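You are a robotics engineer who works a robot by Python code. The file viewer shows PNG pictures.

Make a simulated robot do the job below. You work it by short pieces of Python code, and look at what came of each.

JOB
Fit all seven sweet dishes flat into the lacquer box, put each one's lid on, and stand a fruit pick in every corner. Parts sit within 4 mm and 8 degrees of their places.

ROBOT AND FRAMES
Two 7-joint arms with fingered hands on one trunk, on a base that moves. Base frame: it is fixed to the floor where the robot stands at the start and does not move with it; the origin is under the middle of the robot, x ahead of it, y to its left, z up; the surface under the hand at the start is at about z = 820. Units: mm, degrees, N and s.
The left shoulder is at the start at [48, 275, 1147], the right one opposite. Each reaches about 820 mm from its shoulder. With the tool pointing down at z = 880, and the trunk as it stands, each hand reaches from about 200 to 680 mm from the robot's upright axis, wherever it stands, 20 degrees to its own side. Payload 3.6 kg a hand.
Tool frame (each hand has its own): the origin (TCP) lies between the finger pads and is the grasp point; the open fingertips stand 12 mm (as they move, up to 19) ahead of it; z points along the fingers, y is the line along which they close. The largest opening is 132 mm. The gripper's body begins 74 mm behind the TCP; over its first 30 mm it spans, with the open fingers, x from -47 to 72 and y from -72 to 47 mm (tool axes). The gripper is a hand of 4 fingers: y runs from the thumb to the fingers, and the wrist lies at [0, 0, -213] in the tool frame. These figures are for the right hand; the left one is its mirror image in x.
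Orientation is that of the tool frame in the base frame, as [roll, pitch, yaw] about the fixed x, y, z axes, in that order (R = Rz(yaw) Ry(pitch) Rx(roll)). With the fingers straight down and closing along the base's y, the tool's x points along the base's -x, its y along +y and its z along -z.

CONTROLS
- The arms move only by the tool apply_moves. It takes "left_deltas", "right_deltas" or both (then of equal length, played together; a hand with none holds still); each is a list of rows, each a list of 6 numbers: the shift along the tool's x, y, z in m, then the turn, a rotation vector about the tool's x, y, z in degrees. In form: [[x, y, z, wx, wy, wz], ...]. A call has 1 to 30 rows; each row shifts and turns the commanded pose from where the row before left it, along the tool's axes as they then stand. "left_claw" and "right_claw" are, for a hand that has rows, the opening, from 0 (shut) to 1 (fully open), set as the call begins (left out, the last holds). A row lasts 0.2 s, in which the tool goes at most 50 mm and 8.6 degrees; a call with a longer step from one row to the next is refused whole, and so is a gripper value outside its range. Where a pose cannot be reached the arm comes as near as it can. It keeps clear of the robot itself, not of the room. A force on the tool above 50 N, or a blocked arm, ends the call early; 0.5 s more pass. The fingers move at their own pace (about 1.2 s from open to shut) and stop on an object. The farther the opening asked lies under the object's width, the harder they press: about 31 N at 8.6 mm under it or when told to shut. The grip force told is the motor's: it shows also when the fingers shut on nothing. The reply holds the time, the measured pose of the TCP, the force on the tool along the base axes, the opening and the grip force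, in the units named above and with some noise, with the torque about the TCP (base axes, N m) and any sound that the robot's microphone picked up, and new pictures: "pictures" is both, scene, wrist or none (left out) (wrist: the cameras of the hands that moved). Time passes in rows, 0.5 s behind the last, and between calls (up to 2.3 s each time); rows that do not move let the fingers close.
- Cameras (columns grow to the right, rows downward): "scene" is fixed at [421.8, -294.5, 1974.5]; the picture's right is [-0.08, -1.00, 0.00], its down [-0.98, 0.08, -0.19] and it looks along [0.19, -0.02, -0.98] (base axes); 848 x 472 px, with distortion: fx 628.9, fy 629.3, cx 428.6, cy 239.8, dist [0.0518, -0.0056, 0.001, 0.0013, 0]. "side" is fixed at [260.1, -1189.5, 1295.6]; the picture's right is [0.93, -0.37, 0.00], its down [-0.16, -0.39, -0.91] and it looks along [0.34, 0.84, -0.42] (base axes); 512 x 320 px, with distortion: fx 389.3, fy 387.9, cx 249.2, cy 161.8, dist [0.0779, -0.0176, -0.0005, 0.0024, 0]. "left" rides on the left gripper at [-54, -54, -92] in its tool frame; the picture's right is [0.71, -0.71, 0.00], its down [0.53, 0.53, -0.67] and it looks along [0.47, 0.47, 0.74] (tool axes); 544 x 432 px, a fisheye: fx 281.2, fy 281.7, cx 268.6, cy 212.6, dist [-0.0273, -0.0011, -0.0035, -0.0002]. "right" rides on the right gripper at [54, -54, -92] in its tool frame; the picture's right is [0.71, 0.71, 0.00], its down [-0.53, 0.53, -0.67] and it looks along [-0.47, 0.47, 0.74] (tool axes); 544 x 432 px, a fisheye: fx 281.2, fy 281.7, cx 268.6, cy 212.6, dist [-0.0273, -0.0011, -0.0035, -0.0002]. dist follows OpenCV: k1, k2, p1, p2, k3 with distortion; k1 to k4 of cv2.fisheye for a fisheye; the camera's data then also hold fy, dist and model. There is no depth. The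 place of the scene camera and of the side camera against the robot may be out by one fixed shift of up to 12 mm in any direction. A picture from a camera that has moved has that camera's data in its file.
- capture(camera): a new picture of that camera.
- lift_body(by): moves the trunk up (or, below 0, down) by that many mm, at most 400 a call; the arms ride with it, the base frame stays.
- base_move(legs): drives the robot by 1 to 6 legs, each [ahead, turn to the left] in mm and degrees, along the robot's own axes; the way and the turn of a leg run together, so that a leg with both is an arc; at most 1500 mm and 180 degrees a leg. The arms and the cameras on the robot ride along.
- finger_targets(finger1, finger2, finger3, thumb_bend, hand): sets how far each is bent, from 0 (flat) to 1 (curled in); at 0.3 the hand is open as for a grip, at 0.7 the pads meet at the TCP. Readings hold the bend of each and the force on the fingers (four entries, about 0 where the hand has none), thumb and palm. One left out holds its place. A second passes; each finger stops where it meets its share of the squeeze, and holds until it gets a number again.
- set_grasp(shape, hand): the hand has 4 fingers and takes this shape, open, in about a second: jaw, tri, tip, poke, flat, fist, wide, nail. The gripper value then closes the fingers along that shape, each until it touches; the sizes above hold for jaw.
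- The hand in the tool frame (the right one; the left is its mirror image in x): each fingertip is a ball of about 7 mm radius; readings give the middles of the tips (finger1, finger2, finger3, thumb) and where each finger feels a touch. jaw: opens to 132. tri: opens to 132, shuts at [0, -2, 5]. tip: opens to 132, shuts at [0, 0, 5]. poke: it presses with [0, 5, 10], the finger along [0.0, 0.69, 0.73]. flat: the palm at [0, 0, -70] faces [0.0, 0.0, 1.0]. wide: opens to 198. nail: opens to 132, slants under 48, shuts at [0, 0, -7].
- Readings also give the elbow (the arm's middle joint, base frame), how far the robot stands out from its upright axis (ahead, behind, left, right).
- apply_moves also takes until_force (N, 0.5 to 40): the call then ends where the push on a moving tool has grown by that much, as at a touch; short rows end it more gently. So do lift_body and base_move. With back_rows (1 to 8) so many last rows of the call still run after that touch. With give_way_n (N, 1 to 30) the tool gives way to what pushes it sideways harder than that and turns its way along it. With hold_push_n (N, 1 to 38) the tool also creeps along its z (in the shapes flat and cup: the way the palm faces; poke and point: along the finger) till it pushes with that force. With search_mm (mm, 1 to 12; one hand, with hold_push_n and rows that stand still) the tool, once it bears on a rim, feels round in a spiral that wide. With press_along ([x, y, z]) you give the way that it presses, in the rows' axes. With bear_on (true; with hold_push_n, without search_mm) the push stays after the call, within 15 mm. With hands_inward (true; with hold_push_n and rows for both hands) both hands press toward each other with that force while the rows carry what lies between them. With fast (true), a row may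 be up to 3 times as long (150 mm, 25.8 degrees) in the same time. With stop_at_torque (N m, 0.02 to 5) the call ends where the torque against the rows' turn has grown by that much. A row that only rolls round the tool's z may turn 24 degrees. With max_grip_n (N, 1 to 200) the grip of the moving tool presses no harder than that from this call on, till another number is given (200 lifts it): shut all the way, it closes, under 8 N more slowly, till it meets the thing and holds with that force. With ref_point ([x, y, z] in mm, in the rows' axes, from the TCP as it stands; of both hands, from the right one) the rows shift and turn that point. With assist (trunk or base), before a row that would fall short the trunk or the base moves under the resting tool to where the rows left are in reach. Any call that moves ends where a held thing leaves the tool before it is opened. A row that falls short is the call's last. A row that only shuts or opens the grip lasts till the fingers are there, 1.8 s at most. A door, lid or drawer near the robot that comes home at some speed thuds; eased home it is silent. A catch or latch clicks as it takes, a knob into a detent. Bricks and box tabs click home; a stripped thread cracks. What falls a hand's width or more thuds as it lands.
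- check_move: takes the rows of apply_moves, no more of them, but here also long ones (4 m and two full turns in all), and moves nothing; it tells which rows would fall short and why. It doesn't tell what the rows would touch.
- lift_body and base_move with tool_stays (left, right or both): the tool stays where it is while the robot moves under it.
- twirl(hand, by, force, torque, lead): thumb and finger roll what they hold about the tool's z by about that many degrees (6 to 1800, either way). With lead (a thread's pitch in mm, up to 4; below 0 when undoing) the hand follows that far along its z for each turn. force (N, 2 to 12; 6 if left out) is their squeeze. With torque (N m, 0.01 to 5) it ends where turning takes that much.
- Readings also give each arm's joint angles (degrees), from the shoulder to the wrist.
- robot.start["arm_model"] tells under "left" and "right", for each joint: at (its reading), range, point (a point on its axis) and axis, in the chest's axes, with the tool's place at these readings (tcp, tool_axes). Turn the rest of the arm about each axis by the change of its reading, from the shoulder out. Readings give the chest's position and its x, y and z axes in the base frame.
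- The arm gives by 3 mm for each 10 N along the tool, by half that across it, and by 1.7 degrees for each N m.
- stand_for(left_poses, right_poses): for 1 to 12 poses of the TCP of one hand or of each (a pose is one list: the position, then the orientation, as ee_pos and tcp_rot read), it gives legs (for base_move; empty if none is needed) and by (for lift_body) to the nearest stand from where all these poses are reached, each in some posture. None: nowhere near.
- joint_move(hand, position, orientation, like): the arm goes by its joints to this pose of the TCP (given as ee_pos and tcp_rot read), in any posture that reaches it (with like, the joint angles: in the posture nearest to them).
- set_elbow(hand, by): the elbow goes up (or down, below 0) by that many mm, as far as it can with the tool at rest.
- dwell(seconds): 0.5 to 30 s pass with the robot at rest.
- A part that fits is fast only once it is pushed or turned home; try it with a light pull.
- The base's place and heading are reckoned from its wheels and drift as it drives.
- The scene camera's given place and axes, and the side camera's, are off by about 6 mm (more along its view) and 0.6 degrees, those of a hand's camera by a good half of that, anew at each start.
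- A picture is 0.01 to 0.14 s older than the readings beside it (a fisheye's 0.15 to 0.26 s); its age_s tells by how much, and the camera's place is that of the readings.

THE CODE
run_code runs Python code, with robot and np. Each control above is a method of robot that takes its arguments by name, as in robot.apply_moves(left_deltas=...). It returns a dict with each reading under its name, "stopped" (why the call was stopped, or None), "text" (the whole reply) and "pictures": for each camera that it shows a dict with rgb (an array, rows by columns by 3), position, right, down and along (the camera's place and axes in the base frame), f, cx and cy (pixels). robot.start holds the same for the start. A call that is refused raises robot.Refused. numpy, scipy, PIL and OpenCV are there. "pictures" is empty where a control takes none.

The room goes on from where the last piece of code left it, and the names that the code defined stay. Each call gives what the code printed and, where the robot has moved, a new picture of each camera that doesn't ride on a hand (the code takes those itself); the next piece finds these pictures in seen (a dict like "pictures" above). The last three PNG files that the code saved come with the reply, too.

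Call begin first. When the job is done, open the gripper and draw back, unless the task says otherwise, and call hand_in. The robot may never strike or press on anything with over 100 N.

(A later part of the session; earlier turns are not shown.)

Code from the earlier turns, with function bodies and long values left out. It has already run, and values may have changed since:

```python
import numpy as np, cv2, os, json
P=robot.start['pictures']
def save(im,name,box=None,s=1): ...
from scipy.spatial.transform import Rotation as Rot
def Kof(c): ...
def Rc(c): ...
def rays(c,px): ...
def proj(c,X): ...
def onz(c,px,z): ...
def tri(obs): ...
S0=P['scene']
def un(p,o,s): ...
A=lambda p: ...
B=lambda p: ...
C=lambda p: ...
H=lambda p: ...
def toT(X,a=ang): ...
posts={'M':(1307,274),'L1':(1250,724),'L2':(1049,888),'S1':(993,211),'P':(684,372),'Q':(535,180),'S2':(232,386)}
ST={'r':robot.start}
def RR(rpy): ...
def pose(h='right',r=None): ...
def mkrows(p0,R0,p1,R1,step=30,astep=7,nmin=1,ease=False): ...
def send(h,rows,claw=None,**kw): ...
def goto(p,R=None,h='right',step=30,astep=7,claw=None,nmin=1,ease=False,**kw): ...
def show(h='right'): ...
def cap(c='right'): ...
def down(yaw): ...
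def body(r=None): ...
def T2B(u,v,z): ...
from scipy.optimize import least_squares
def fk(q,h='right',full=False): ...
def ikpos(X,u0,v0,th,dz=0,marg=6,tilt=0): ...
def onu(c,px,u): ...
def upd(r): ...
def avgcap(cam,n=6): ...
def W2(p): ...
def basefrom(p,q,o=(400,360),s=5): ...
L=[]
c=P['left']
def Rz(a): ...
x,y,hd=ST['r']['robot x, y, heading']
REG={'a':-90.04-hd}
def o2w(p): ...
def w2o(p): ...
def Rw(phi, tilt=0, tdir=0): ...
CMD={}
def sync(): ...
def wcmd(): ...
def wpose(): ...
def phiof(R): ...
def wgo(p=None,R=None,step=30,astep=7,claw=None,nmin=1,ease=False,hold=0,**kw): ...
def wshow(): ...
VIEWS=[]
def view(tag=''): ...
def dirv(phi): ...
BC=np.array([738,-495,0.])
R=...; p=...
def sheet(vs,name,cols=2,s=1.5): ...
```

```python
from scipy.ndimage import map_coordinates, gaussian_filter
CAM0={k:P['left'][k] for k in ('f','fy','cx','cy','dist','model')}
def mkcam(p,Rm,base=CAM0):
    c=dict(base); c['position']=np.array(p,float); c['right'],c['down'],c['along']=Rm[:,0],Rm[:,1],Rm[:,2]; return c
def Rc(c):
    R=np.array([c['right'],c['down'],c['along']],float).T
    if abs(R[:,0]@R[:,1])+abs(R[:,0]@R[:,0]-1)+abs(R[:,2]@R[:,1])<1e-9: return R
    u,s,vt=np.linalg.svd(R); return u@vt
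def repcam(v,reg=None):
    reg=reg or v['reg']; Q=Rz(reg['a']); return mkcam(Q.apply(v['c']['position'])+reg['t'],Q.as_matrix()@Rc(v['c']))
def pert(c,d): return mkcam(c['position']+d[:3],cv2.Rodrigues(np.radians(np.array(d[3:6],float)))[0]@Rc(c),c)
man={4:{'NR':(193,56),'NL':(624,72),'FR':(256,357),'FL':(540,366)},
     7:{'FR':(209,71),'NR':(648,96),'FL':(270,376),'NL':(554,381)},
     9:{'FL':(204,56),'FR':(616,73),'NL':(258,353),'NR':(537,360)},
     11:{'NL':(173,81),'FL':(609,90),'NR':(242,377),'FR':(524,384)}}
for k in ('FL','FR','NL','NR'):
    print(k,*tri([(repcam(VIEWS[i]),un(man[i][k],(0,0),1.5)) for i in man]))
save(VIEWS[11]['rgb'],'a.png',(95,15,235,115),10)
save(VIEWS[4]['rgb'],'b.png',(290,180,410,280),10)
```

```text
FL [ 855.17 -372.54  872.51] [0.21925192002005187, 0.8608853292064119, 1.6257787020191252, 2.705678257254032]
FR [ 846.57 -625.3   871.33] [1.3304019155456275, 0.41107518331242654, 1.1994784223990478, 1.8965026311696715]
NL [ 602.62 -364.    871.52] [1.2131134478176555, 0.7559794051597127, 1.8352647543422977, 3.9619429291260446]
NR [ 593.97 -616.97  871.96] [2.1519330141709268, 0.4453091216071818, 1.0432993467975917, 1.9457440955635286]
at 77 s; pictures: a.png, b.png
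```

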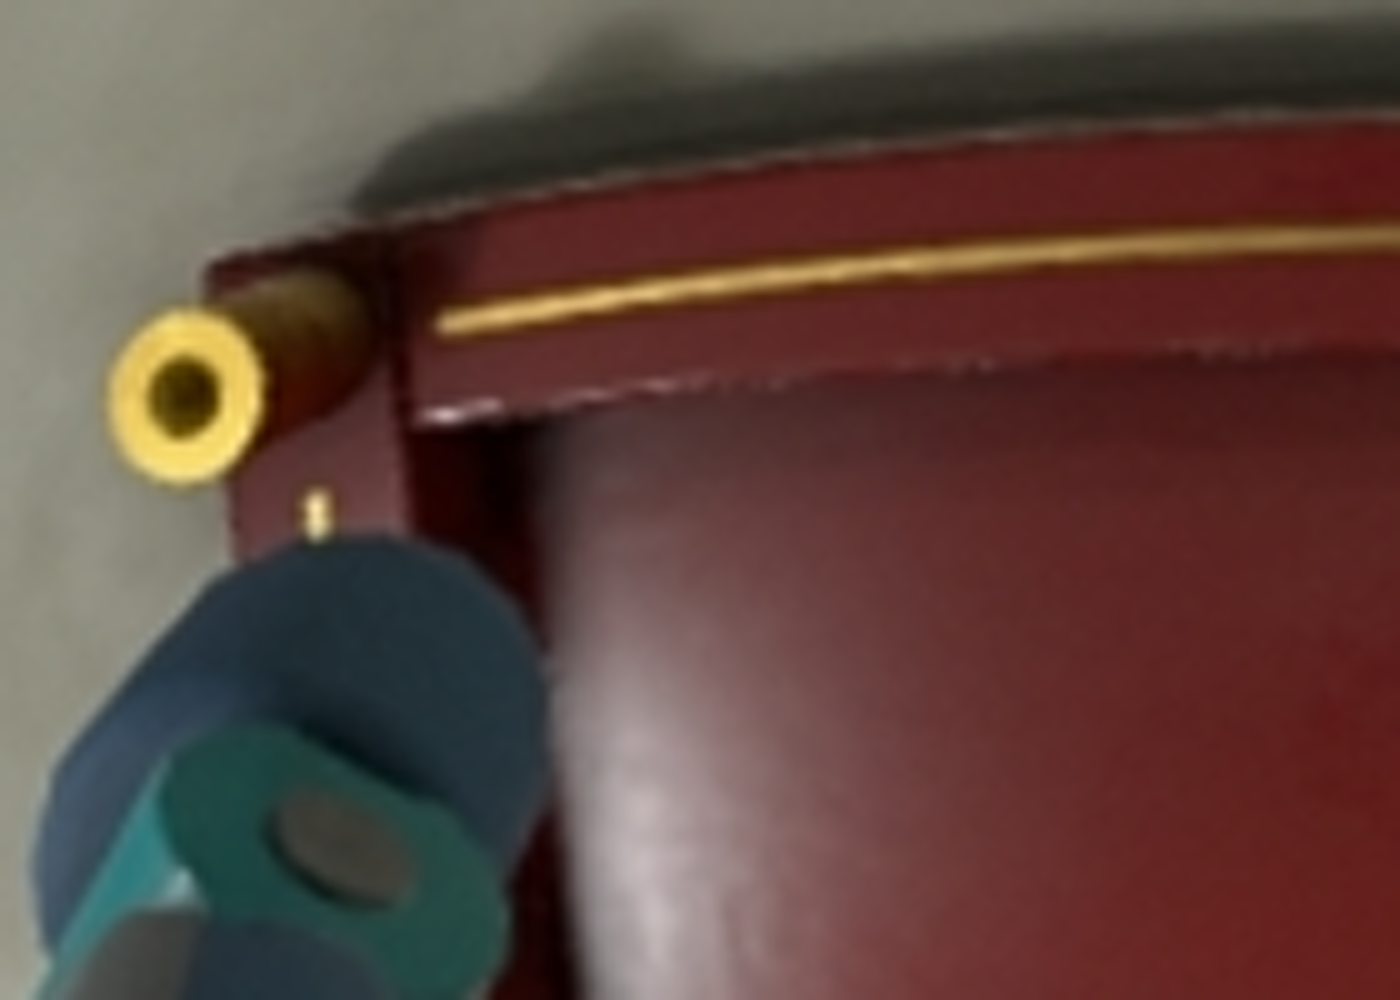

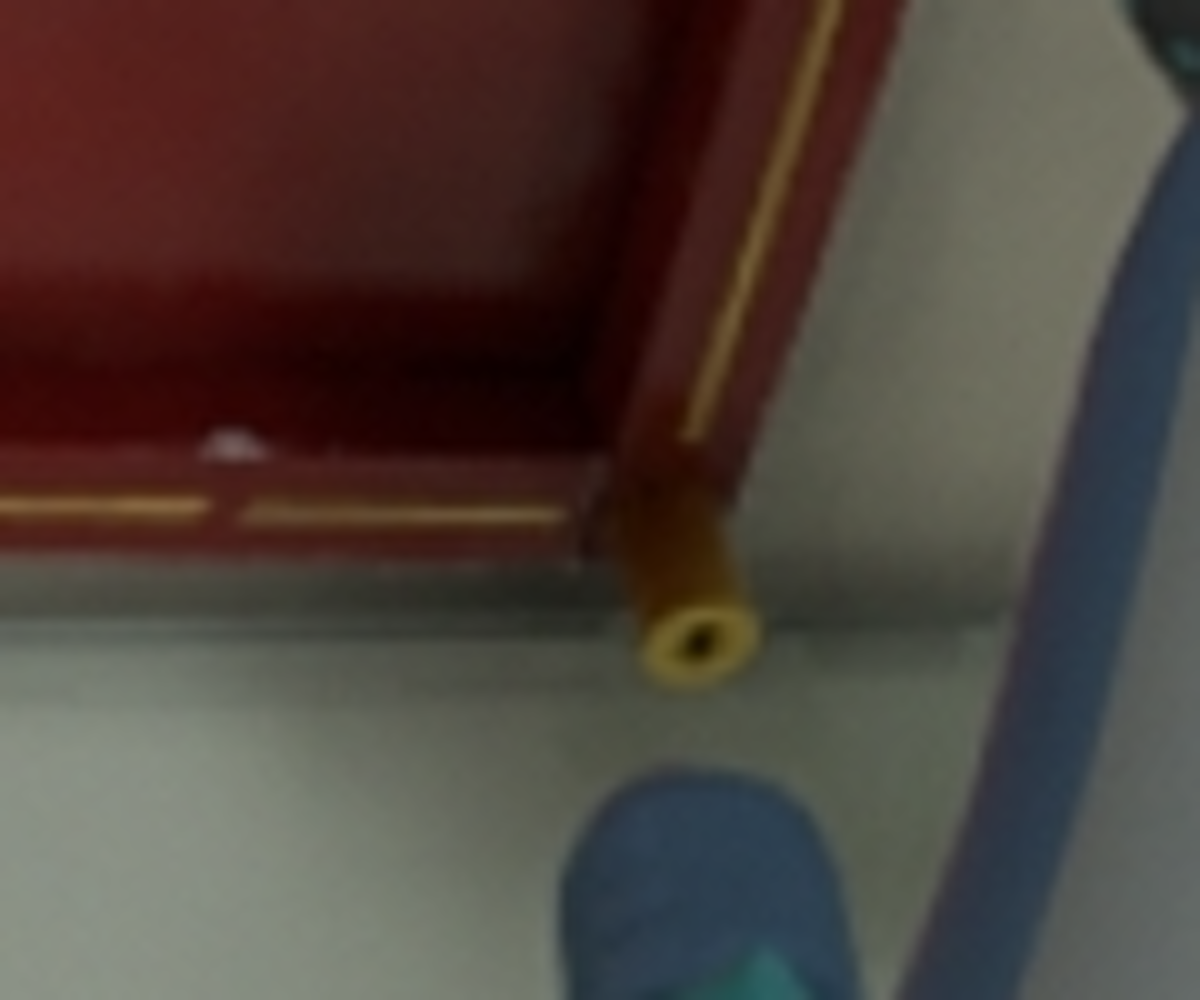

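```python
def chan(v,name):
    d=v.setdefault('_ch',{})
    if name not in d:
        im=v['rgb'].astype(np.float32); R_,G_,B_=im[...,0],im[...,1],im[...,2]
        d[name]={'G':lambda:G_,'B':lambda:B_,'R':lambda:R_,'L':lambda:(R_+G_+B_)/3,'Y':lambda:np.minimum(R_,1.3*G_)-B_,'RG':lambda:R_-G_,'GB':lambda:(G_+B_)/2,'W':lambda:np.minimum(np.minimum(R_,G_),B_)}[name]()
    return d[name]
def polymask(polys,s=1.5,dil=3):
    m=np.zeros((432,544),np.uint8)
    for p in polys: cv2.fillPoly(m,[np.round(np.array(p)/s).astype(np.int32)],1)
    yy,xx=np.mgrid[:432,:544]; m[np.hypot(xx-268.6,yy-212.6)>278]=1
    return cv2.dilate(m,np.ones((2*dil+1,2*dil+1),np.uint8))>0
MOPEN=polymask([[(195,100),(226,120),(210,215),(215,275),(245,400),(262,384),(292,395),(303,515),(500,535),(518,400),(540,384),(566,410),(600,280),(610,215),(586,120),(620,100),(660,130),(682,215),(704,280),(690,480),(655,545),(678,570),(678,648),(146,648),(148,570),(162,540),(135,440),(110,300),(132,215),(150,130)]])
def detect(v,cam,X,Tn,Nn,ch,kind,w,thr=6,mask=None):
    p=proj(cam,X); t=proj(cam,X+0.5*Tn)-p; t/=np.linalg.norm(t,axis=1)[:,None]+1e-9
    n=np.c_[-t[:,1],t[:,0]]; sg=np.sign(((proj(cam,X+0.5*Nn)-p)*n).sum(1)); sg[sg==0]=1; n*=sg[:,None]
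    im=chan(v,ch); Hh,Ww=im.shape; ds=0.25; s=np.arange(-w-3,w+3+1e-6,ds)
    prof=0
    for k in (-1,0,1):
        q=p[:,None,:]+s[None,:,None]*n[:,None,:]+k*t[:,None,:]
        prof=prof+map_coordinates(im,[q[...,1],q[...,0]],order=1,mode='nearest')/3
    from scipy.ndimage import gaussian_filter1d as g1
    if kind=='ridge': resp=-g1(prof,1.0/ds,axis=1,order=2)/ds**2*2
    elif kind=='fall': resp=-g1(prof,0.7/ds,axis=1,order=1)/ds
    else: resp=g1(prof,0.7/ds,axis=1,order=1)/ds
    wt=np.where(abs(s)<=w,1-0.35*(s/w)**2,0)
    j=np.argmax(resp*wt,1); i=np.arange(len(p)); j=np.clip(j,3,len(s)-4)
    for _ in range(2):
        j=np.clip(j+np.argmax(np.stack([resp[i,j-1],resp[i,j],resp[i,j+1]],1),1)-1,1,len(s)-2)
    a,b,c=resp[i,j-1],resp[i,j],resp[i,j+1]
    off=s[j]+ds*np.clip(0.5*(a-c)/np.minimum(a-2*b+c,-1e-6),-1,1)
    q=p+off[:,None]*n
    ok=(b>thr)&(b>=a)&(b>=c)&(abs(off)<w)&(q[:,0]>3)&(q[:,0]<Ww-4)&(q[:,1]>3)&(q[:,1]<Hh-4)&(((X-cam['position'])@cam['along'])>0)
    m=v.get('mask') if mask is None else mask
    if m is not None:
        for z in (q,p): ok&=~m[np.clip(z[:,1].round().astype(int),0,Hh-1),np.clip(z[:,0].round().astype(int),0,Ww-1)]
    return q,n,ok,b
def rz(a): a=np.radians(a); c,s=np.cos(a),np.sin(a); return np.array([[c,-s,0],[s,c,0],[0,0,1.]])
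def sqlines(h,z,L,n):
    X=[];T_=[];N=[]
    for k in range(4):
        Q=rz(90*k); s=np.linspace(-L,L,n)
        X.append(np.c_[np.full(n,h),s,np.full(n,z)]@Q.T);T_.append(np.tile(Q[:,1],(n,1)));N.append(np.tile(Q[:,0],(n,1)))
    return np.vstack(X),np.vstack(T_),np.vstack(N)
def circ(c,r,n):
    a=np.arange(n)*2*np.pi/n; N=np.c_[np.cos(a),np.sin(a),0*a]; return np.array(c)+r*N,np.c_[-np.sin(a),np.cos(a),0*a],N
def cat(L): return tuple(np.vstack([l[i] for l in L]) for i in range(3))
BOX={'x':724.6,'y':-494.7,'a':-1.95,'g':126.5,'zr':847.,'s':126.5,'zs':871.8,'ro':7.}
def boxfeat(b):
    Q=rz(b['a']); o=np.array([b['x'],b['y'],0])
    f=lambda t:(t[0]@Q.T+o,t[1]@Q.T,t[2]@Q.T)
    return [f(sqlines(b['g'],b['zr'],108,36))+('G','ridge'),
            f(cat([circ([sx*b['s'],sy*b['s'],b['zs']],b['ro'],14) for sx in(1,-1) for sy in(1,-1)]))+('Y','fall')]
def overlay(v,cam,feats,s=2,box=None,obs=None):
    im=v['rgb']; x0,y0=0,0
    if box: x0,y0,x1,y1=box; im=im[y0:y1,x0:x1]
    im=np.ascontiguousarray(cv2.resize(im,None,fx=s,fy=s,interpolation=cv2.INTER_CUBIC))
    for f in feats:
        X=f[0] if isinstance(f,tuple) else f
        for p in proj(cam,X):
            if np.all(np.abs(p)<5000): cv2.circle(im,tuple(np.round(((p-[x0,y0]+0.5)*s-0.5)*8).astype(int).tolist()),8,(0,255,255),-1,cv2.LINE_AA,3)
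    for o in obs or []:
        for p in o[0][o[2]]: cv2.circle(im,tuple(np.round(((p-[x0,y0]+0.5)*s-0.5)*8).astype(int).tolist()),8,(255,0,255),-1,cv2.LINE_AA,3)
    return im
def resid(cam,feats,obs):
    return np.concatenate([((proj(cam,f[0][o[2]])-o[0][o[2]])*o[1][o[2]]).sum(1) for f,o in zip(feats,obs)])
def rob(r,c=0.4): return np.sign(r)*c*np.sqrt(np.log1p((r/c)**2))
def fitcam(v,cam0,feats,ws=(7,4,2.5,2),prior=(3,3,3,.6,.6,.6)):
    d=np.zeros(6)
    for w in ws:
        cam=pert(cam0,d); obs=[detect(v,cam,*f,w) for f in feats]
        d=least_squares(lambda d:np.r_[rob(resid(pert(cam0,d),feats,obs),max(0.4,w/5))/0.4,d/np.array(prior)],d,x_scale=[1,1,1,.2,.2,.2]).x
    cam=pert(cam0,d); r=resid(cam,feats,obs); return cam,d,obs,r
for v in VIEWS[:12]:
    v['mask']=MOPEN; v['cam'],d,v['obs'],r=fitcam(v,repcam(v),boxfeat(BOX)); print(v['i'],d,len(r),np.median(abs(r)))
sheet([overlay(VIEWS[i],VIEWS[i]['cam'],boxfeat(BOX),obs=VIEWS[i]['obs'],s=1.6) for i in (0,4,9,11)],'a.png',s=1)
```

```text
0 [ 2.44 -0.82 -1.82 -0.07  0.38  0.24] 101 0.09347008980526715
1 [ 0.23  1.16 -2.96 -0.26  0.17  0.02] 123 0.11462265982158028
2 [-1.17 -0.17 -2.83  0.05  0.2   0.09] 106 0.07276810652445345
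3 [-1.6  -1.52 -1.88  0.26  0.12  0.19] 101 0.05642713535222412
4 [ 1.57  0.74 -1.59 -0.26  0.13  0.17] 170 0.09800986267738437
5 [-1.57 -0.38 -1.65 -0.3   0.23  0.07] 56 0.0935309898634232
6 [ 0.33 -0.66 -2.61 -0.02  0.17  0.16] 131 0.06425173967754653
7 [ 0.3   1.1  -1.23 -0.17 -0.09  0.03] 164 0.12151700829601209
8 [ 0.45  2.16 -1.26 -0.11 -0.21  0.12] 116 0.06079016162841984
9 [ 0.19 -0.68 -2.03  0.17 -0.36 -0.02] 185 0.15951209341054387
10 [-1.43  0.88 -1.83  0.13 -0.06  0.05] 126 0.07181114933366245
11 [-1.66 -1.37 -2.36  0.21  0.12 -0.06] 149 0.07159934651769768
at 77 s; pictures: a.png
```

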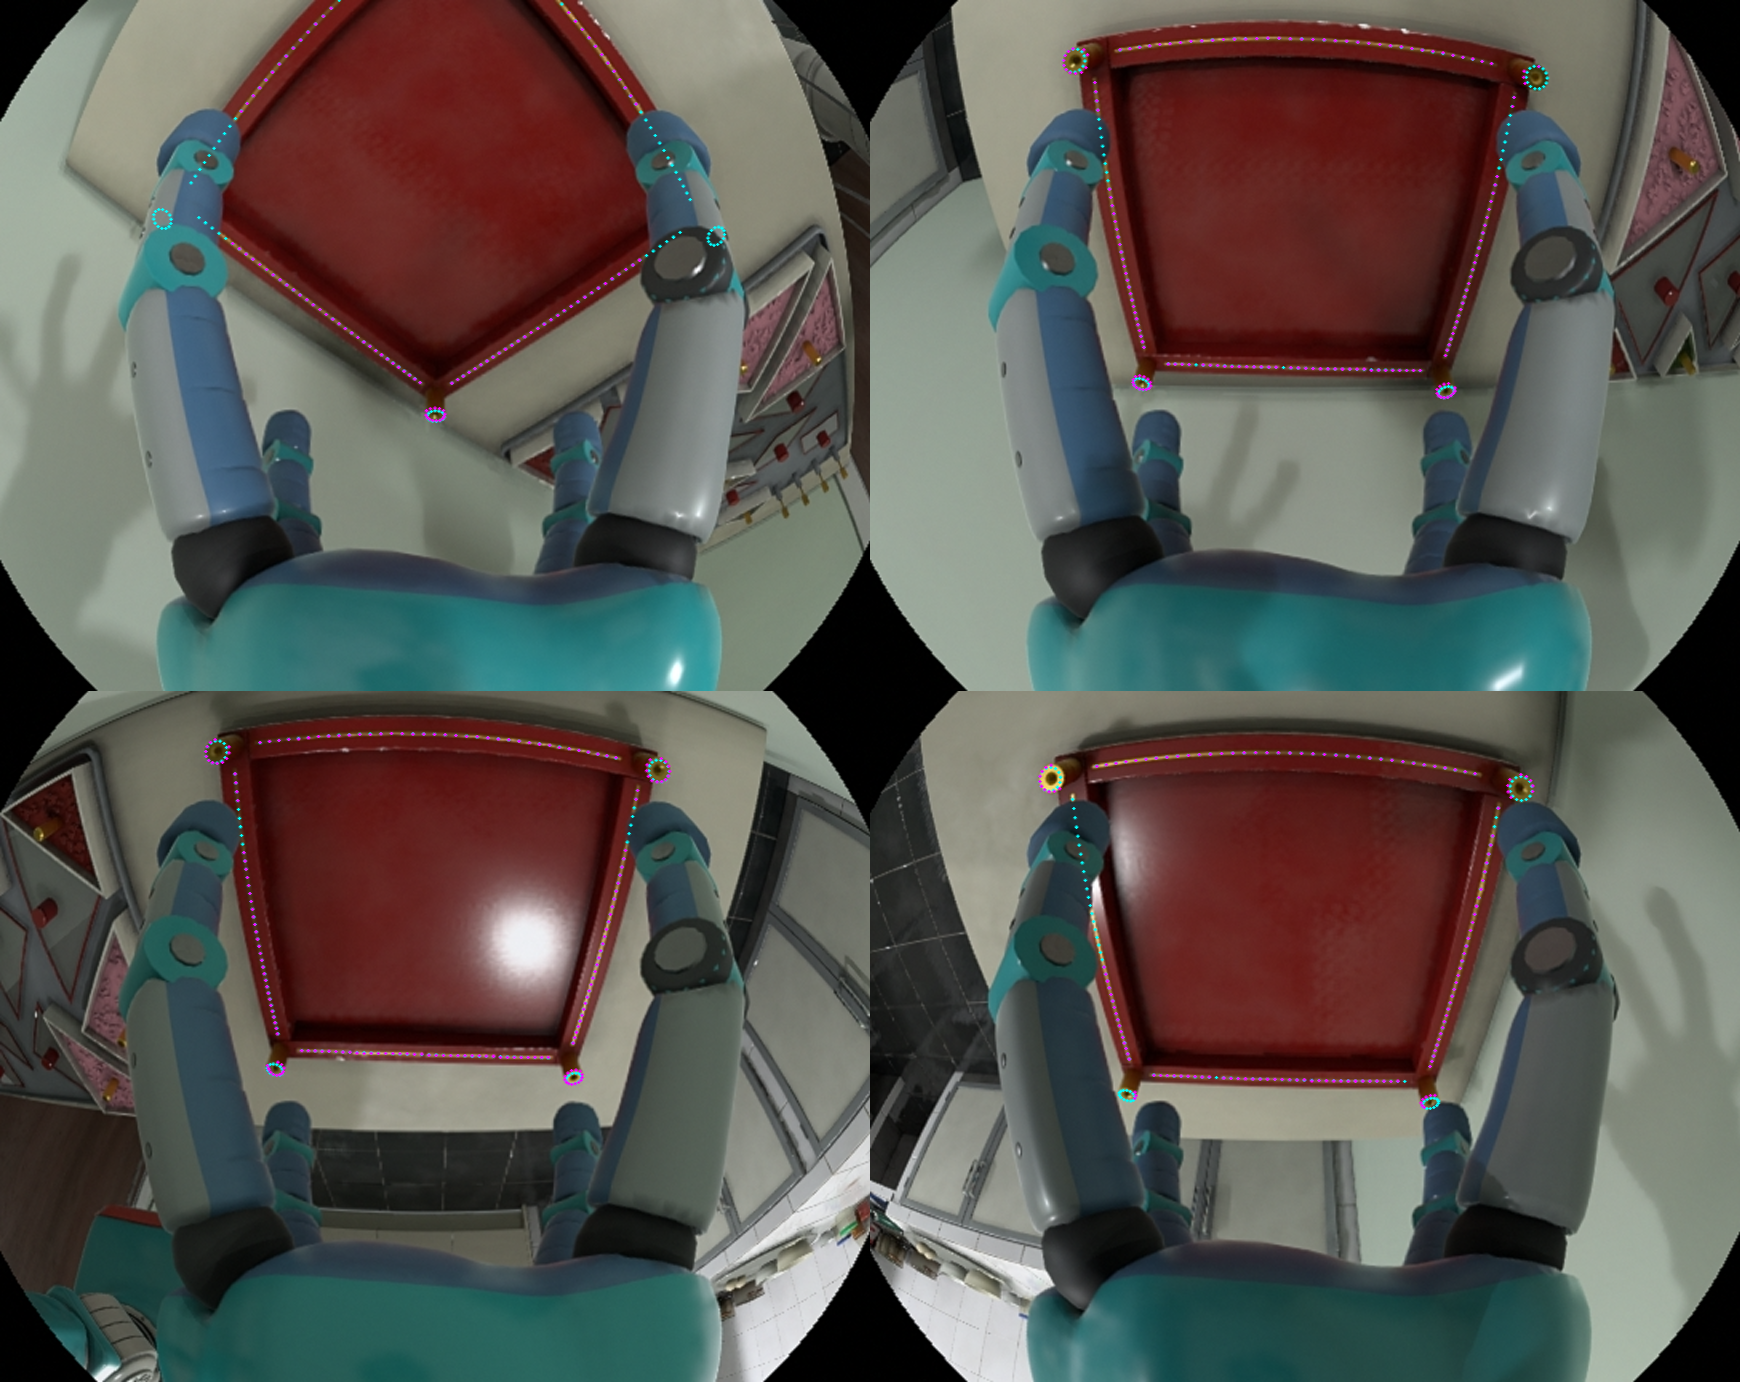

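```python
VS=VIEWS[:12]
keys=['zs','s','ro']
def unpack(x):
    b=dict(BOX); 
    for i,k in enumerate(keys): b[k]=BOX[k]+x[i]
    return b,[pert(v['cam'],x[3+6*i:9+6*i]) for i,v in enumerate(VS)]
def fun(x):
    b,cs=unpack(x); F=boxfeat(b); return np.concatenate([rob(resid(c,F,v['obs']),0.3) for c,v in zip(cs,VS)])
s=least_squares(fun,np.zeros(3+72),max_nfev=25); BOX,cs=unpack(s.x); print(BOX)
for c,v in zip(cs,VS): v['cam']=c
CT0=np.array([-54.,-54,-92]); CR0=Rot.from_matrix(np.array([[0.7071,0.5257,0.4729],[-0.7071,0.5257,0.4729],[0,-0.6688,0.7435]]))
def src(v,name):
    if name=='rep':
        R=Rot.from_matrix(Rc(v['c']))*CR0.inv(); return v['c']['position']-R.apply(CT0),R
    return v[name]
def handeye(name,VS,scale=True):
    def res(x):
        out=[]
        for v in VS:
            p,R=src(v,name); Q=Rz(REG['a']+x[9])*Rot.from_rotvec([x[10],x[11],0],degrees=True)
            pc=Q.apply(p+R.apply(CT0+x[:3])-w2o([725,-495,850]))+[725,-495,850]+x[6:9]; Rcm=Q*R*CR0*Rot.from_rotvec(x[3:6],degrees=True)
            pv=(v['cam']['position']-[725,-495,850])*(1+x[12])+[725,-495,850]
            out.append(np.r_[pc-pv,(Rcm*Rot.from_matrix(Rc(v['cam'])).inv()).as_rotvec(degrees=True)])
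        return np.array(out)
    s=least_squares(lambda x:np.r_[(res(x)*[1,1,1,5,5,5]).ravel(),x[2]/3,x[10]*3,x[11]*3],np.zeros(13),x_scale=[1]*12+[0.01]); return s.x,res(s.x)
for name in ('rep','ee','cmd'):
    x,r=handeye(name,VS if name!='cmd' else VS[3:]); print(name,x.round(3).tolist()); print(r); print('rms',r.std(0))
```

```text
{'x': 724.6, 'y': -494.7, 'a': -1.95, 'g': 126.5, 'zr': 847.0, 's': np.float64(126.47444621503874), 'zs': np.float64(870.1051244342328), 'ro': np.float64(7.935625257946119)}
rep [-1.068, 1.771, 0.034, 0.284, 0.297, -0.391, -0.122, 0.28, -1.161, -0.377, -0.01, 0.024, 0.003]
[[-1.82  0.56 -0.34 -0.12 -0.32 -0.16]
 [-0.26 -2.09  1.05  0.2   0.03  0.08]
 [ 0.65 -0.82  0.86  0.06  0.03  0.05]
 [ 0.61  0.89 -0.32 -0.17  0.03 -0.09]
 [-0.81 -1.18 -0.3   0.16  0.15 -0.07]
 [ 0.4   0.3   0.02  0.07 -0.15 -0.16]
 [ 0.47  0.69  0.31 -0.14 -0.07 -0.07]
 [ 0.47  0.07 -0.62 -0.12  0.04  0.09]
 [-0.38 -0.56 -0.67 -0.07  0.01 -0.01]
 [-0.93  1.63  0.07 -0.07  0.11  0.13]
 [ 0.43 -0.21 -0.48  0.02 -0.02  0.07]
 [ 1.18  0.72  0.41  0.05  0.03  0.15]]
rms [0.82 0.98 0.54 0.12 0.12 0.1 ]
ee [-3.109, 1.402, 0.145, 0.356, 0.553, -0.712, 1.262, 1.23, 1.688, -0.812, 0.013, 0.003, 0.01]
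[[-1.64  1.31 -0.06 -0.16 -0.28 -0.05]
 [ 1.16 -1.12  1.87  0.16  0.08  0.21]
 [ 0.21 -0.41  0.03  0.04  0.08 -0.09]
 [ 0.14  1.03  0.04 -0.12  0.06 -0.08]
 [-0.42 -1.48 -0.13  0.15 -0.06 -0.07]
 [-0.3  -0.71 -0.89  0.06 -0.24 -0.14]
 [-0.34  1.21  1.16  0.02 -0.06  0.03]
 [ 0.93  0.27 -0.33 -0.1   0.   -0.01]
 [-0.74 -0.57  0.04 -0.04 -0.14  0.01]
 [ 0.79  0.54 -1.72 -0.18  0.15  0.08]
 [ 0.36  0.05 -1.12  0.02 -0.08  0.02]
 [-0.15 -0.13  1.11  0.2   0.04  0.1 ]]
rms [0.75 0.87 0.97 0.12 0.13 0.09]
cmd [1.137, 0.001, -0.007, 0.286, -0.377, 0.325, 0.464, 1.136, -2.397, 0.653, 0.035, -0.303, -0.003]
[[-0.62  1.11 -0.7  -0.1  -0.28 -0.01]
 [ 0.1  -1.59  0.56  0.18  0.21  0.14]
 [ 0.29  0.12 -0.72  0.08  0.03  0.17]
 [-0.26  0.18  0.12  0.06  0.1  -0.16]
 [-0.4   0.38  0.52 -0.08 -0.29  0.1 ]
 [ 0.14 -0.05  0.21 -0.1  -0.08  0.12]
 [-0.37  0.53 -0.38  0.05  0.07 -0.11]
 [ 0.43 -0.22 -0.06 -0.14  0.18 -0.17]
 [ 0.69 -0.45  0.46  0.08  0.18 -0.09]]
rms [0.41 0.71 0.47 0.1  0.18 0.13]
at 77 s; pictures: none, as the robot has not moved
```

```python
p1,R1=w2o([760,-200,1000]),Rz(-REG['a'])*Rw(270)
r=robot.check_move(left_deltas=mkrows(CMD['p'],CMD['R'],p1,R1)); print({k:v for k,v in r.items()})
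p1,R1=w2o([560,-130,900]),Rz(-REG['a'])*Rw(270)
r=robot.check_move(left_deltas=mkrows(CMD['p'],CMD['R'],p1,R1)); print({k:v for k,v in r.items()})
show('left'); print(ST['r']['robot x, y, heading'])
```

```text
{'stopped': None, 'text': 'left hand would fall short: row 6, 7, 8 (row 6: joint 2 at its end (1 is at the shoulder); short by 20.0 mm and 0.0 degrees; another posture of the arm reaches the last pose; with assist the robot looks for a place from which the rows are in reach)\nleft fingertips at the last pose, as now bent (base frame): [[685.0, -297.0, 995.0], [664.0, -398.0, 995.0], [765.0, -419.0, 995.0], [786.0, -318.0, 995.0]]', 'left hand would fall short': 'row 6, 7, 8 (row 6: joint 2 at its end (1 is at the shoulder); short by 20.0 mm and 0.0 degrees; another posture of the arm reaches the last pose; with assist the robot looks for a place from which the rows are in reach)', 'left fingertips at the last pose, as now bent (base frame)': [[685.0, -297.0, 995.0], [664.0, -398.0, 995.0], [765.0, -419.0, 995.0], [786.0, -318.0, 995.0]], 'pictures': {}}
{'stopped': None, 'text': 'left hand would fall short: row 6, 7, 8, 9, 10, 11, 12 (row 6: joint 2, 4 at its end (1 is at the shoulder); short by 5.0 mm and 0.0 degrees; the last pose is in reach with the trunk moved by 200.0 mm; with assist the robot looks for a place from which the rows are in reach)\nleft fingertips at the last pose, as now bent (base frame): [[503.0, -188.0, 893.0], [483.0, -289.0, 893.0], [584.0, -310.0, 893.0], [604.0, -209.0, 893.0]]', 'left hand would fall short': 'row 6, 7, 8, 9, 10, 11, 12 (row 6: joint 2, 4 at its end (1 is at the shoulder); short by 5.0 mm and 0.0 degrees; the last pose is in reach with the trunk moved by 200.0 mm; with assist the robot looks for a place from which the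 rows are in reach)', 'left fingertips at the last pose, as now bent (base frame)': [[503.0, -188.0, 893.0], [483.0, -289.0, 893.0], [584.0, -310.0, 893.0], [604.0, -209.0, 893.0]], 'pictures': {}}
t 77.4 left [659.0, -568.6, 1010.2] [-179.6, -0.2, -56.4] F [-0.9, 0.2, 0.5] w 132.0 g 0.1 q [25.6, 127.6, -39.4, 106.3, -57.6, 71.3, 133.0]
[156.3, -157.3, -101.7]
at 77 s; pictures: scene, side
```

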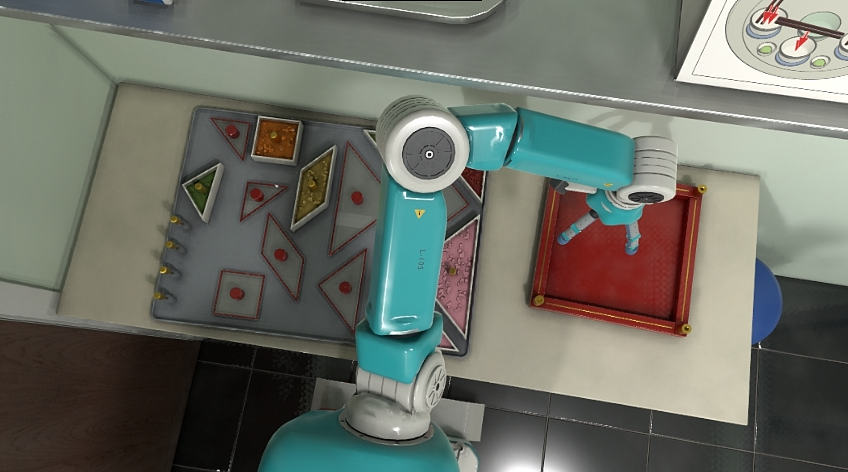

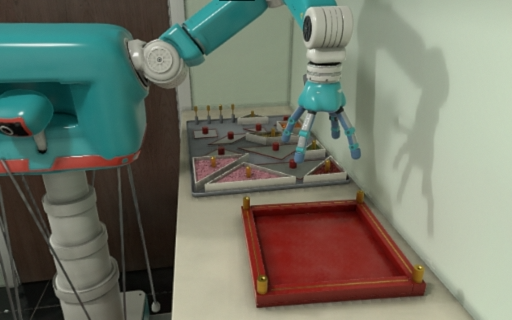

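```python
def pathrows(wps,step=60,astep=30):
    p0,R0=CMD['p'],CMD['R']; rows=[]
    for p,R in wps:
        p1,R1=w2o(p),Rz(-REG['a'])*R; rows+=mkrows(p0,R0,p1,R1,step,astep); p0,R0=p1,R1
    return rows
def chk(wps,**k):
    rows=pathrows(wps,**k); r=robot.check_move(left_deltas=rows); return len(rows),r['text'].split('\n')[0][:260]
for u,z in [(760,940),(800,1000),(800,940),(830,930),(720,920),(760,1060)]:
    for phi in (270,180):
        print(u,z,phi,chk([((u,-400,z),Rw(phi)),((u,-166,z),Rw(phi)),((u,100,z),Rw(phi+20)),((740,250,z),Rw(phi+20)),((520,290,z),Rw(phi+20))]))
```

```text
760 940 270 (18, 'left hand would fall short: row 5, 6, 7, 8, 9, 10, 11, 12, 13, 14, 15, 16, 17, 18 (row 5: joint 2 at its end (1 is at the shoulder); short by 24.0 mm and 0.0 degrees; another posture of the arm reaches the last pose; with assist the robot looks for a place fro')
760 940 180 (19, 'left hand would fall short: row 6, 7, 8, 9, 10, 11, 12, 13, 14, 15, 16, 17, 18, 19 (row 6: joint 2 at its end (1 is at the shoulder); short by 24.0 mm and 0.0 degrees; another posture of the arm reaches the last pose; with assist the robot looks for a place fr')
800 1000 270 (18, 'left hand would fall short: row 5, 6, 7, 8, 9, 10, 11, 12, 13, 14, 15, 16, 17, 18 (row 5: joint 2 at its end (1 is at the shoulder); short by 33.0 mm and 0.0 degrees; another posture of the arm reaches the last pose; with assist the robot looks for a place fro')
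800 1000 180 (19, 'left hand would fall short: row 6, 7, 8, 9, 10, 11, 12, 13, 14, 15, 16, 17, 18, 19 (row 6: joint 2 at its end (1 is at the shoulder); short by 33.0 mm and 0.0 degrees; another posture of the arm reaches the last pose; with assist the robot looks for a place fr')
800 940 270 (18, 'left hand would fall short: row 6, 7, 8, 9, 10, 11, 12, 13, 14, 15, 16, 17, 18 (row 6: joint 2 at its end (1 is at the shoulder); short by 54.0 mm and 0.0 degrees; another posture of the arm reaches the last pose; with assist the robot looks for a place from w')
800 940 180 (19, 'left hand would fall short: row 7, 8, 9, 10, 11, 12, 13, 14, 15, 16, 17, 18, 19 (row 7: joint 2 at its end (1 is at the shoulder); short by 54.0 mm and 0.0 degrees; another posture of the arm reaches the last pose; with assist the robot looks for a place from ')
830 930 270 (19, 'every row is in reach')
830 930 180 (19, 'every row is in reach')
720 920 270 (18, 'left hand would fall short: row 5, 6, 7, 8, 9, 10, 11, 12, 13, 14, 15, 16, 17, 18 (row 5: joint 2 at its end (1 is at the shoulder); short by 21.0 mm and 0.0 degrees; another posture of the arm reaches the last pose; with assist the robot looks for a place fro')
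720 920 180 (19, 'left hand would fall short: row 6, 7, 8, 9, 10, 11, 12, 13, 14, 15, 16, 17, 18, 19 (row 6: joint 2 at its end (1 is at the shoulder); short by 22.0 mm and 0.0 degrees; another posture of the arm reaches the last pose; with assist the robot looks for a place fr')
760 1060 270 (17, 'left hand would fall short: row 4, 5, 6, 7, 8, 9, 10, 11, 12, 13, 14, 15, 16, 17 (row 4: joint 2 at its end (1 is at the shoulder); short by 44.0 mm and 0.0 degrees; another posture of the arm reaches the last pose; with assist the robot looks for a place from')
760 1060 180 (19, 'left hand would fall short: row 6, 7, 8, 9, 10, 11, 12, 13, 14, 15, 16, 17, 18, 19 (row 6: joint 2 at its end (1 is at the shoulder); short by 43.0 mm and 0.0 degrees; another posture of the arm reaches the last pose; with assist the robot looks for a place fr')
at 77 s; pictures: scene, side
```

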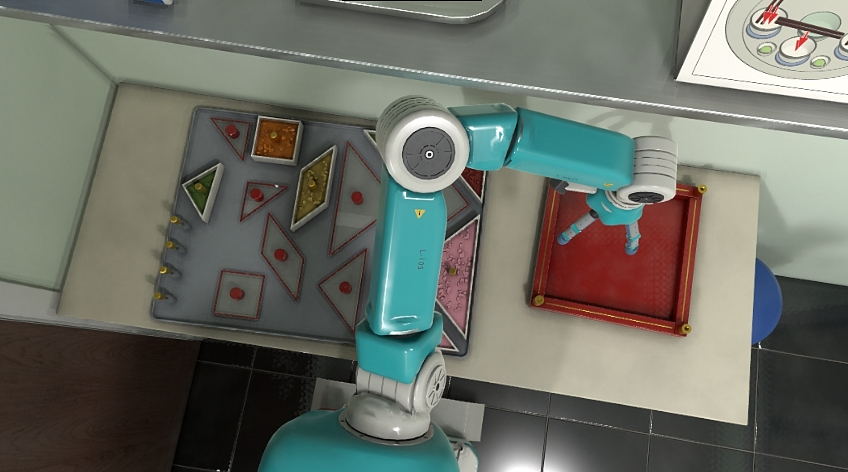

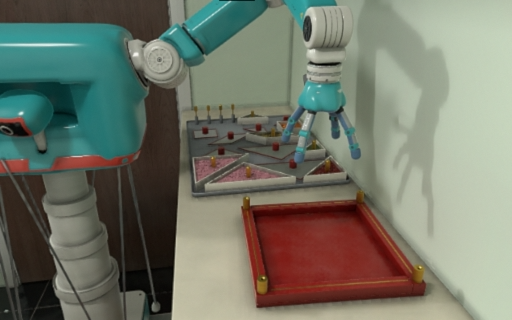

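```python
print(chk([((600,-480,1010),Rw(150)),((455,-430,1010),Rw(45))]))
wgo((600,-480,1010),Rw(150),claw=0.1); wgo((455,-430,1010),Rw(45)); wshow(); body()
r=upd(robot.base_move(legs=[[0,-9],[150,0],[0,-12],[220,0]])); body()
print(o2w(ST['r']['robot x, y, heading'][:2]+[0]),ST['r']['robot x, y, heading'][2]+REG['a'])
S=cap('scene'); save(S['rgb'],'a.png',(400,360,720,472),5)
```

```text
(8, 'every row is in reach')
t 85.0 W [ 453.71 -429.95 1008.5 ] phi 44.9 err [-1.29  0.05 -1.5 ] [-0.   -0.5  -0.14] F [0.1, 0.4, -0.4] w 13.8 g 0.0 q [62.5, 79.2, -35.2, 135.8, -73.4, 103.1, -17.5] elb [ 710. -319. 1151.]
{'chest position': [152.4, -167.3, 1119.5], 'chest axes': [[-0.1973, -0.9795, -0.0402], [0.9803, -0.1975, 0.0002], [-0.0081, -0.0394, 0.9992]], 'robot x, y, heading': [156.3, -157.3, -101.7], 'stands out': [427.0, 261.0, 616.0, 646.0], 'trunk travel left (down, up)': [-401.0, 275.0]}
{'chest position': [-26.0, -497.4, 1118.7], 'chest axes': [[-0.5286, -0.848, -0.0388], [0.8486, -0.529, 0.0], [-0.0205, -0.0329, 0.9992]], 'robot x, y, heading': [-23.0, -491.7, -121.9], 'stands out': [425.0, 260.0, 616.0, 646.0], 'trunk travel left (down, up)': [-397.0, 279.0]}
[  52.88 -482.14    0.  ] -110.24000000000001
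at 89 s; pictures: scene, side, a.png
```

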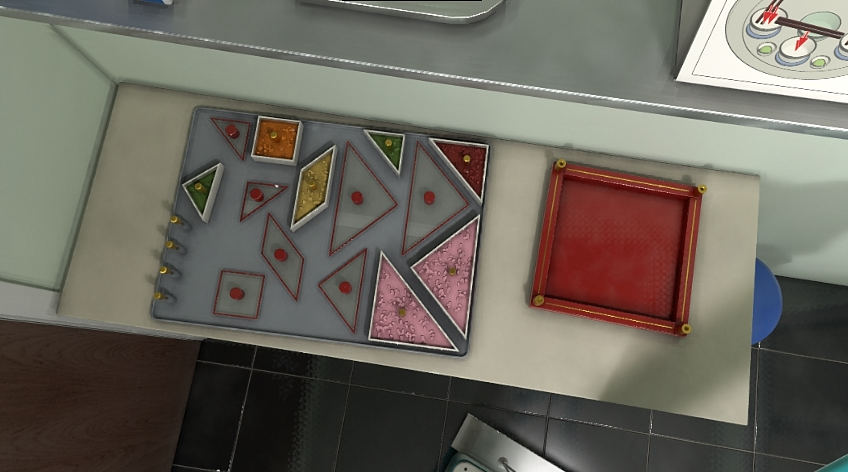

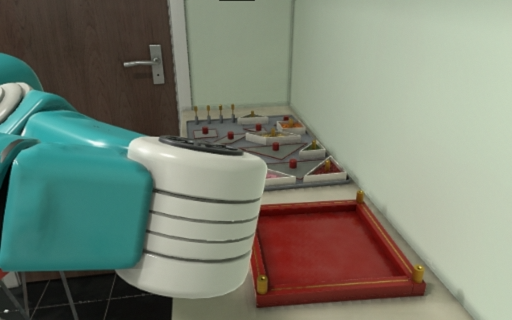

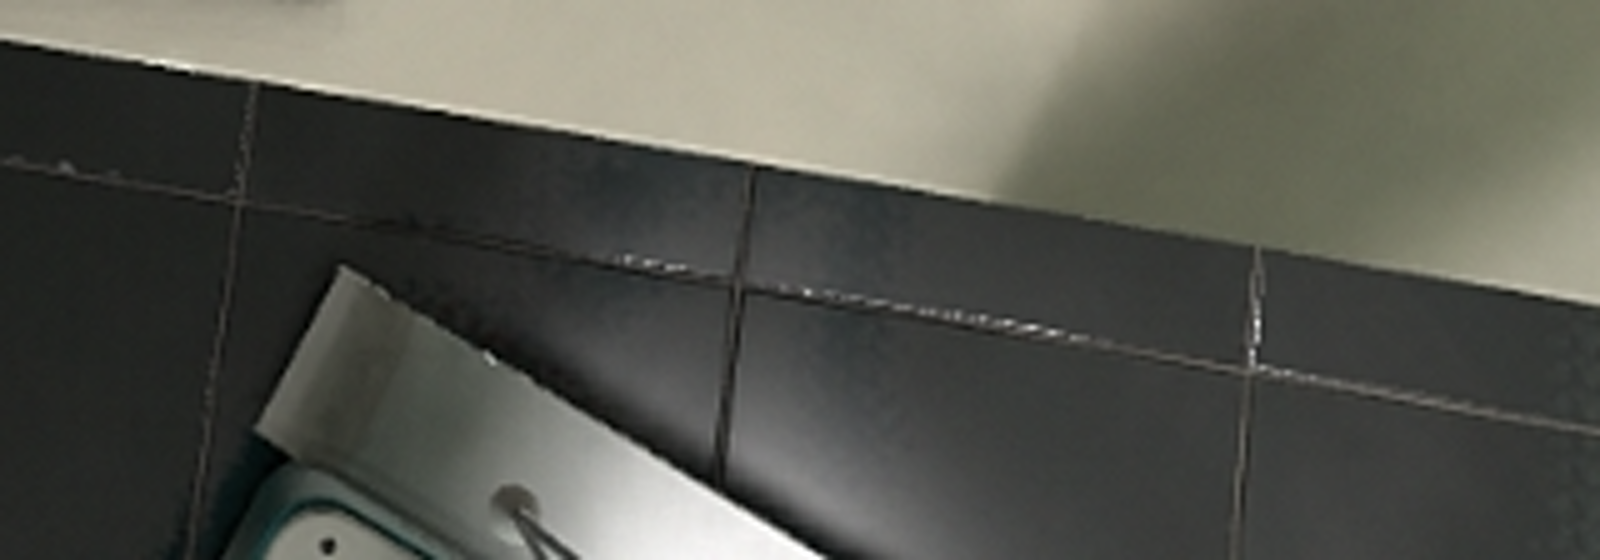

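```python
r=upd(robot.base_move(legs=[[0,-75]])); r=upd(robot.base_move(legs=[[0,-69]])); body()
print(o2w(ST['r']['robot x, y, heading'][:2]+[0]),ST['r']['robot x, y, heading'][2]+REG['a'])
S=cap('scene'); save(S['rgb'],'a.png',(400,360,720,472),5); show('right')
```

```text
{'chest position': [-82.8, -531.2, 1119.0], 'chest axes': [[-0.0986, 0.9943, -0.0404], [-0.9951, -0.0987, 0.0], [-0.004, 0.0402, 0.9992]], 'robot x, y, heading': [-80.2, -540.1, 95.8], 'stands out': [426.0, 255.0, 615.0, 647.0], 'trunk travel left (down, up)': [-396.0, 279.0]}
[   6.65 -541.1     0.  ] 107.46
t 97.6 right [287.4, -173.0, 1079.3] [179.9, 0.0, 26.0] F [-0.1, 0.6, -0.5] w 131.8 g 0.1 q [62.1, 100.4, -33.5, 120.5, -65.1, 103.3, 22.9]
at 98 s; pictures: scene, side, a.png
```

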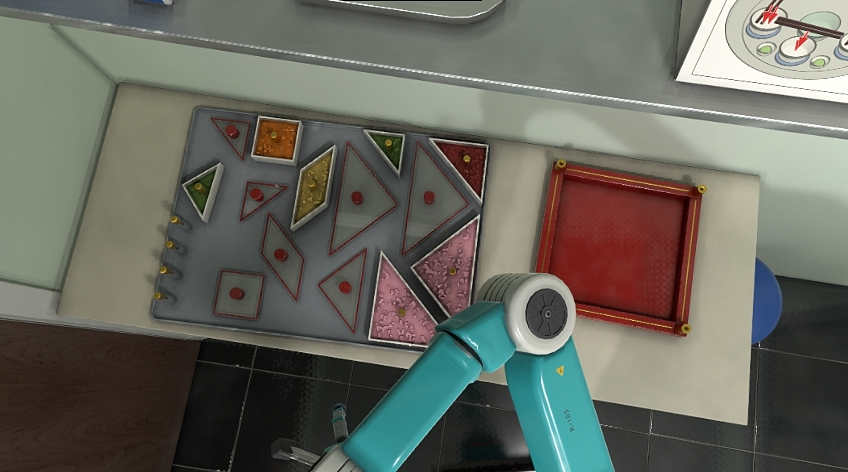

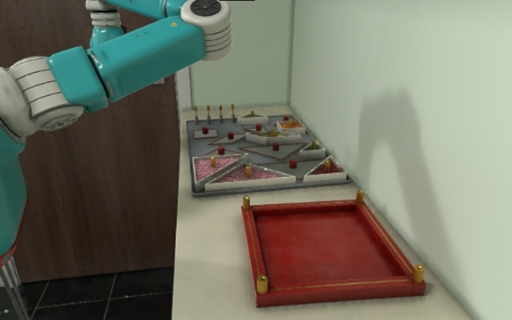

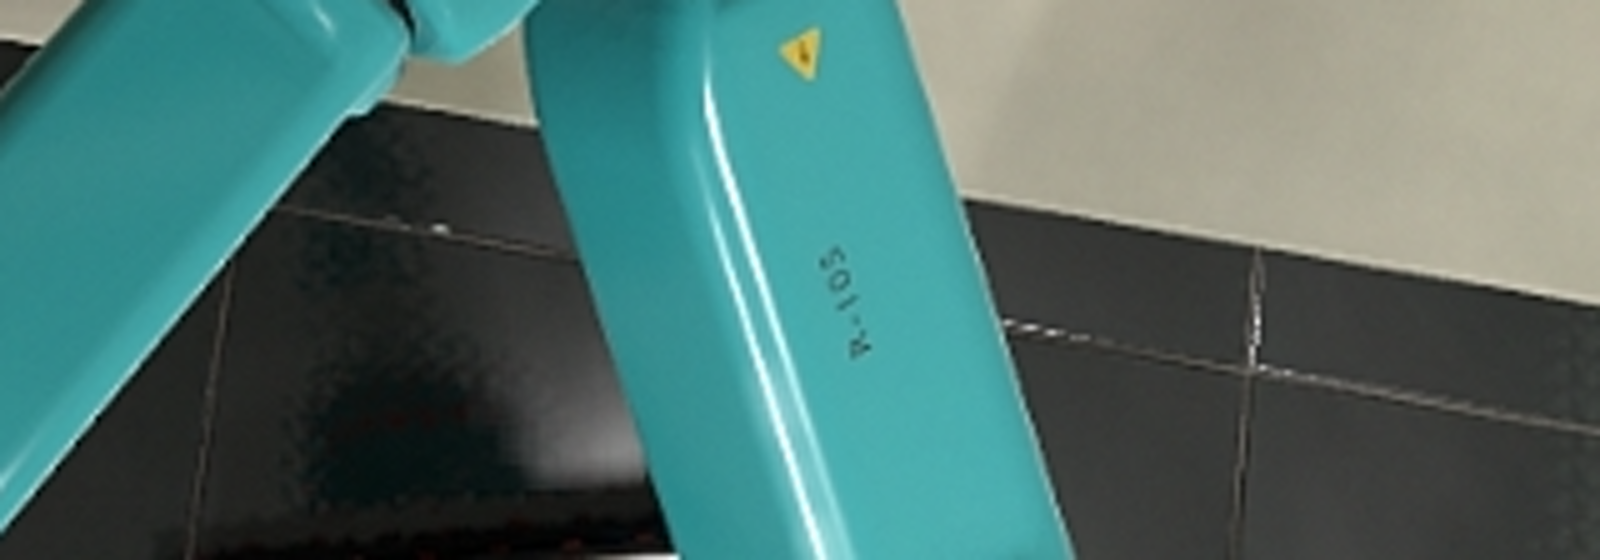

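```python
HN='right'
CAML=CAM0; CAM0={k:P['right'][k] for k in ('f','fy','cx','cy','dist','model')}
CT0=np.array([54.,-54,-92]); CR0=Rot.from_matrix(np.array([[0.7071,-0.5257,-0.4729],[0.7071,0.5257,0.4729],[0,-0.6688,0.7435]]))
def Rw(phi,tilt=0,tdir=0):
    return Rot.from_rotvec(-tilt*np.array([-np.sin(np.radians(tdir)),np.cos(np.radians(tdir)),0]),degrees=True)*down(phi-225)
def phiof(R):
    d=R.apply([-1,1,0]); return (np.degrees(np.arctan2(d[1],d[0]))-110)%360+110
def sync(): CMD['p'],CMD['R']=pose(HN)
def wpose():
    p,R=pose(HN); return o2w(p),Rz(REG['a'])*R
def wgo(p=None,R=None,step=30,astep=7,claw=None,nmin=1,ease=False,hold=0,check=True,**kw):
    p0,R0=CMD['p'],CMD['R']
    p1=p0 if p is None else w2o(p); R1=R0 if R is None else Rz(-REG['a'])*R
    if check and (np.linalg.norm(p1-p0)>12 or (R0.inv()*R1).magnitude()>0.08):
        t=robot.check_move(right_deltas=mkrows(p0,R0,p1,R1,max(step,30),max(astep,7)))['text'].split('\n')[0]
        if 'every row' not in t: raise RuntimeError(t)
    rows=mkrows(p0,R0,p1,R1,step,astep,nmin,ease)+[[0.]*6]*hold
    r=send(HN,rows,claw,**kw)
    if r['stopped'] or any('reach' in l for l in ST['extra']): sync(); ST['ok']=False
    else: CMD['p'],CMD['R']=p1,R1; ST['ok']=True
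    return r
def chk(wps,**k):
    rows=pathrows(wps,**k); r=robot.check_move(right_deltas=rows); return len(rows),r['text'].split('\n')[0][:260]
def wshow():
    p,R=wpose(); pc,Rcm=wcmd(); r=ST['r']
    print('t',r['time'],'W',p.round(1),'phi %.1f'%phiof(R),'err',(p-pc).round(1),(R*Rcm.inv()).as_rotvec(degrees=True).round(1),'F',r[HN+'_contact_force'],'w',r[HN+'_grip_width'],'g',r[HN+'_grip_force'],'q',np.round(r[HN+'_joint angles']),'elb',o2w(r[HN+'_elbow']).round())
def view(tag=''):
    c=cap(HN); r=ST['r']
    v={'tag':tag,'c':c,'rgb':c['rgb'],'ee':pose(HN),'cmd':(CMD['p'].copy(),CMD['R']),'r':{k:r[k] for k in r if k not in('text','pictures')},'reg':dict(REG),'i':len(VIEWS)}
    VIEWS.append(v); return v
def basew(): 
    x,y,hd=ST['r']['robot x, y, heading']; return np.r_[o2w([x,y,0])[:2],(hd+REG['a']+180)%360-180]
print(Rw(0,10,0).apply([0,0,1]))
sync(); wshow()
wgo((520,-180,1060),Rw(340),hold=2); wshow(); v=view('reg')
LM={k:toT(onz(S0,A(p),866))[0] for k,p in posts.items()}
save(overlay(v,repcam(v),boxfeat(BOX)+[np.array(list(LM.values()))],s=2.5),'a.png')
```

```text
[ 0.17  0.   -0.98]
t 97.6 W [ 292.5 -107.3 1079.3] phi 262.7 err [0. 0. 0.] [0. 0. 0.] F [-0.1, 0.6, -0.5] w 131.8 g 0.1 q [ 62. 100. -34. 120. -65. 103.  23.] elb [ 520. -267. 1217.]
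t 100.5 W [ 521.5 -180.8 1058.9] phi 339.9 err [ 1.5 -0.8 -1.1] [ 0.2 -0.1 -0.1] F [-0.1, -0.4, 0.3] w 131.8 g 0.1 q [  65.  142.  -71.  113.  -60.   84. -110.] elb [ 523. -471. 1288.]
at 101 s; pictures: scene, side, a.png
```

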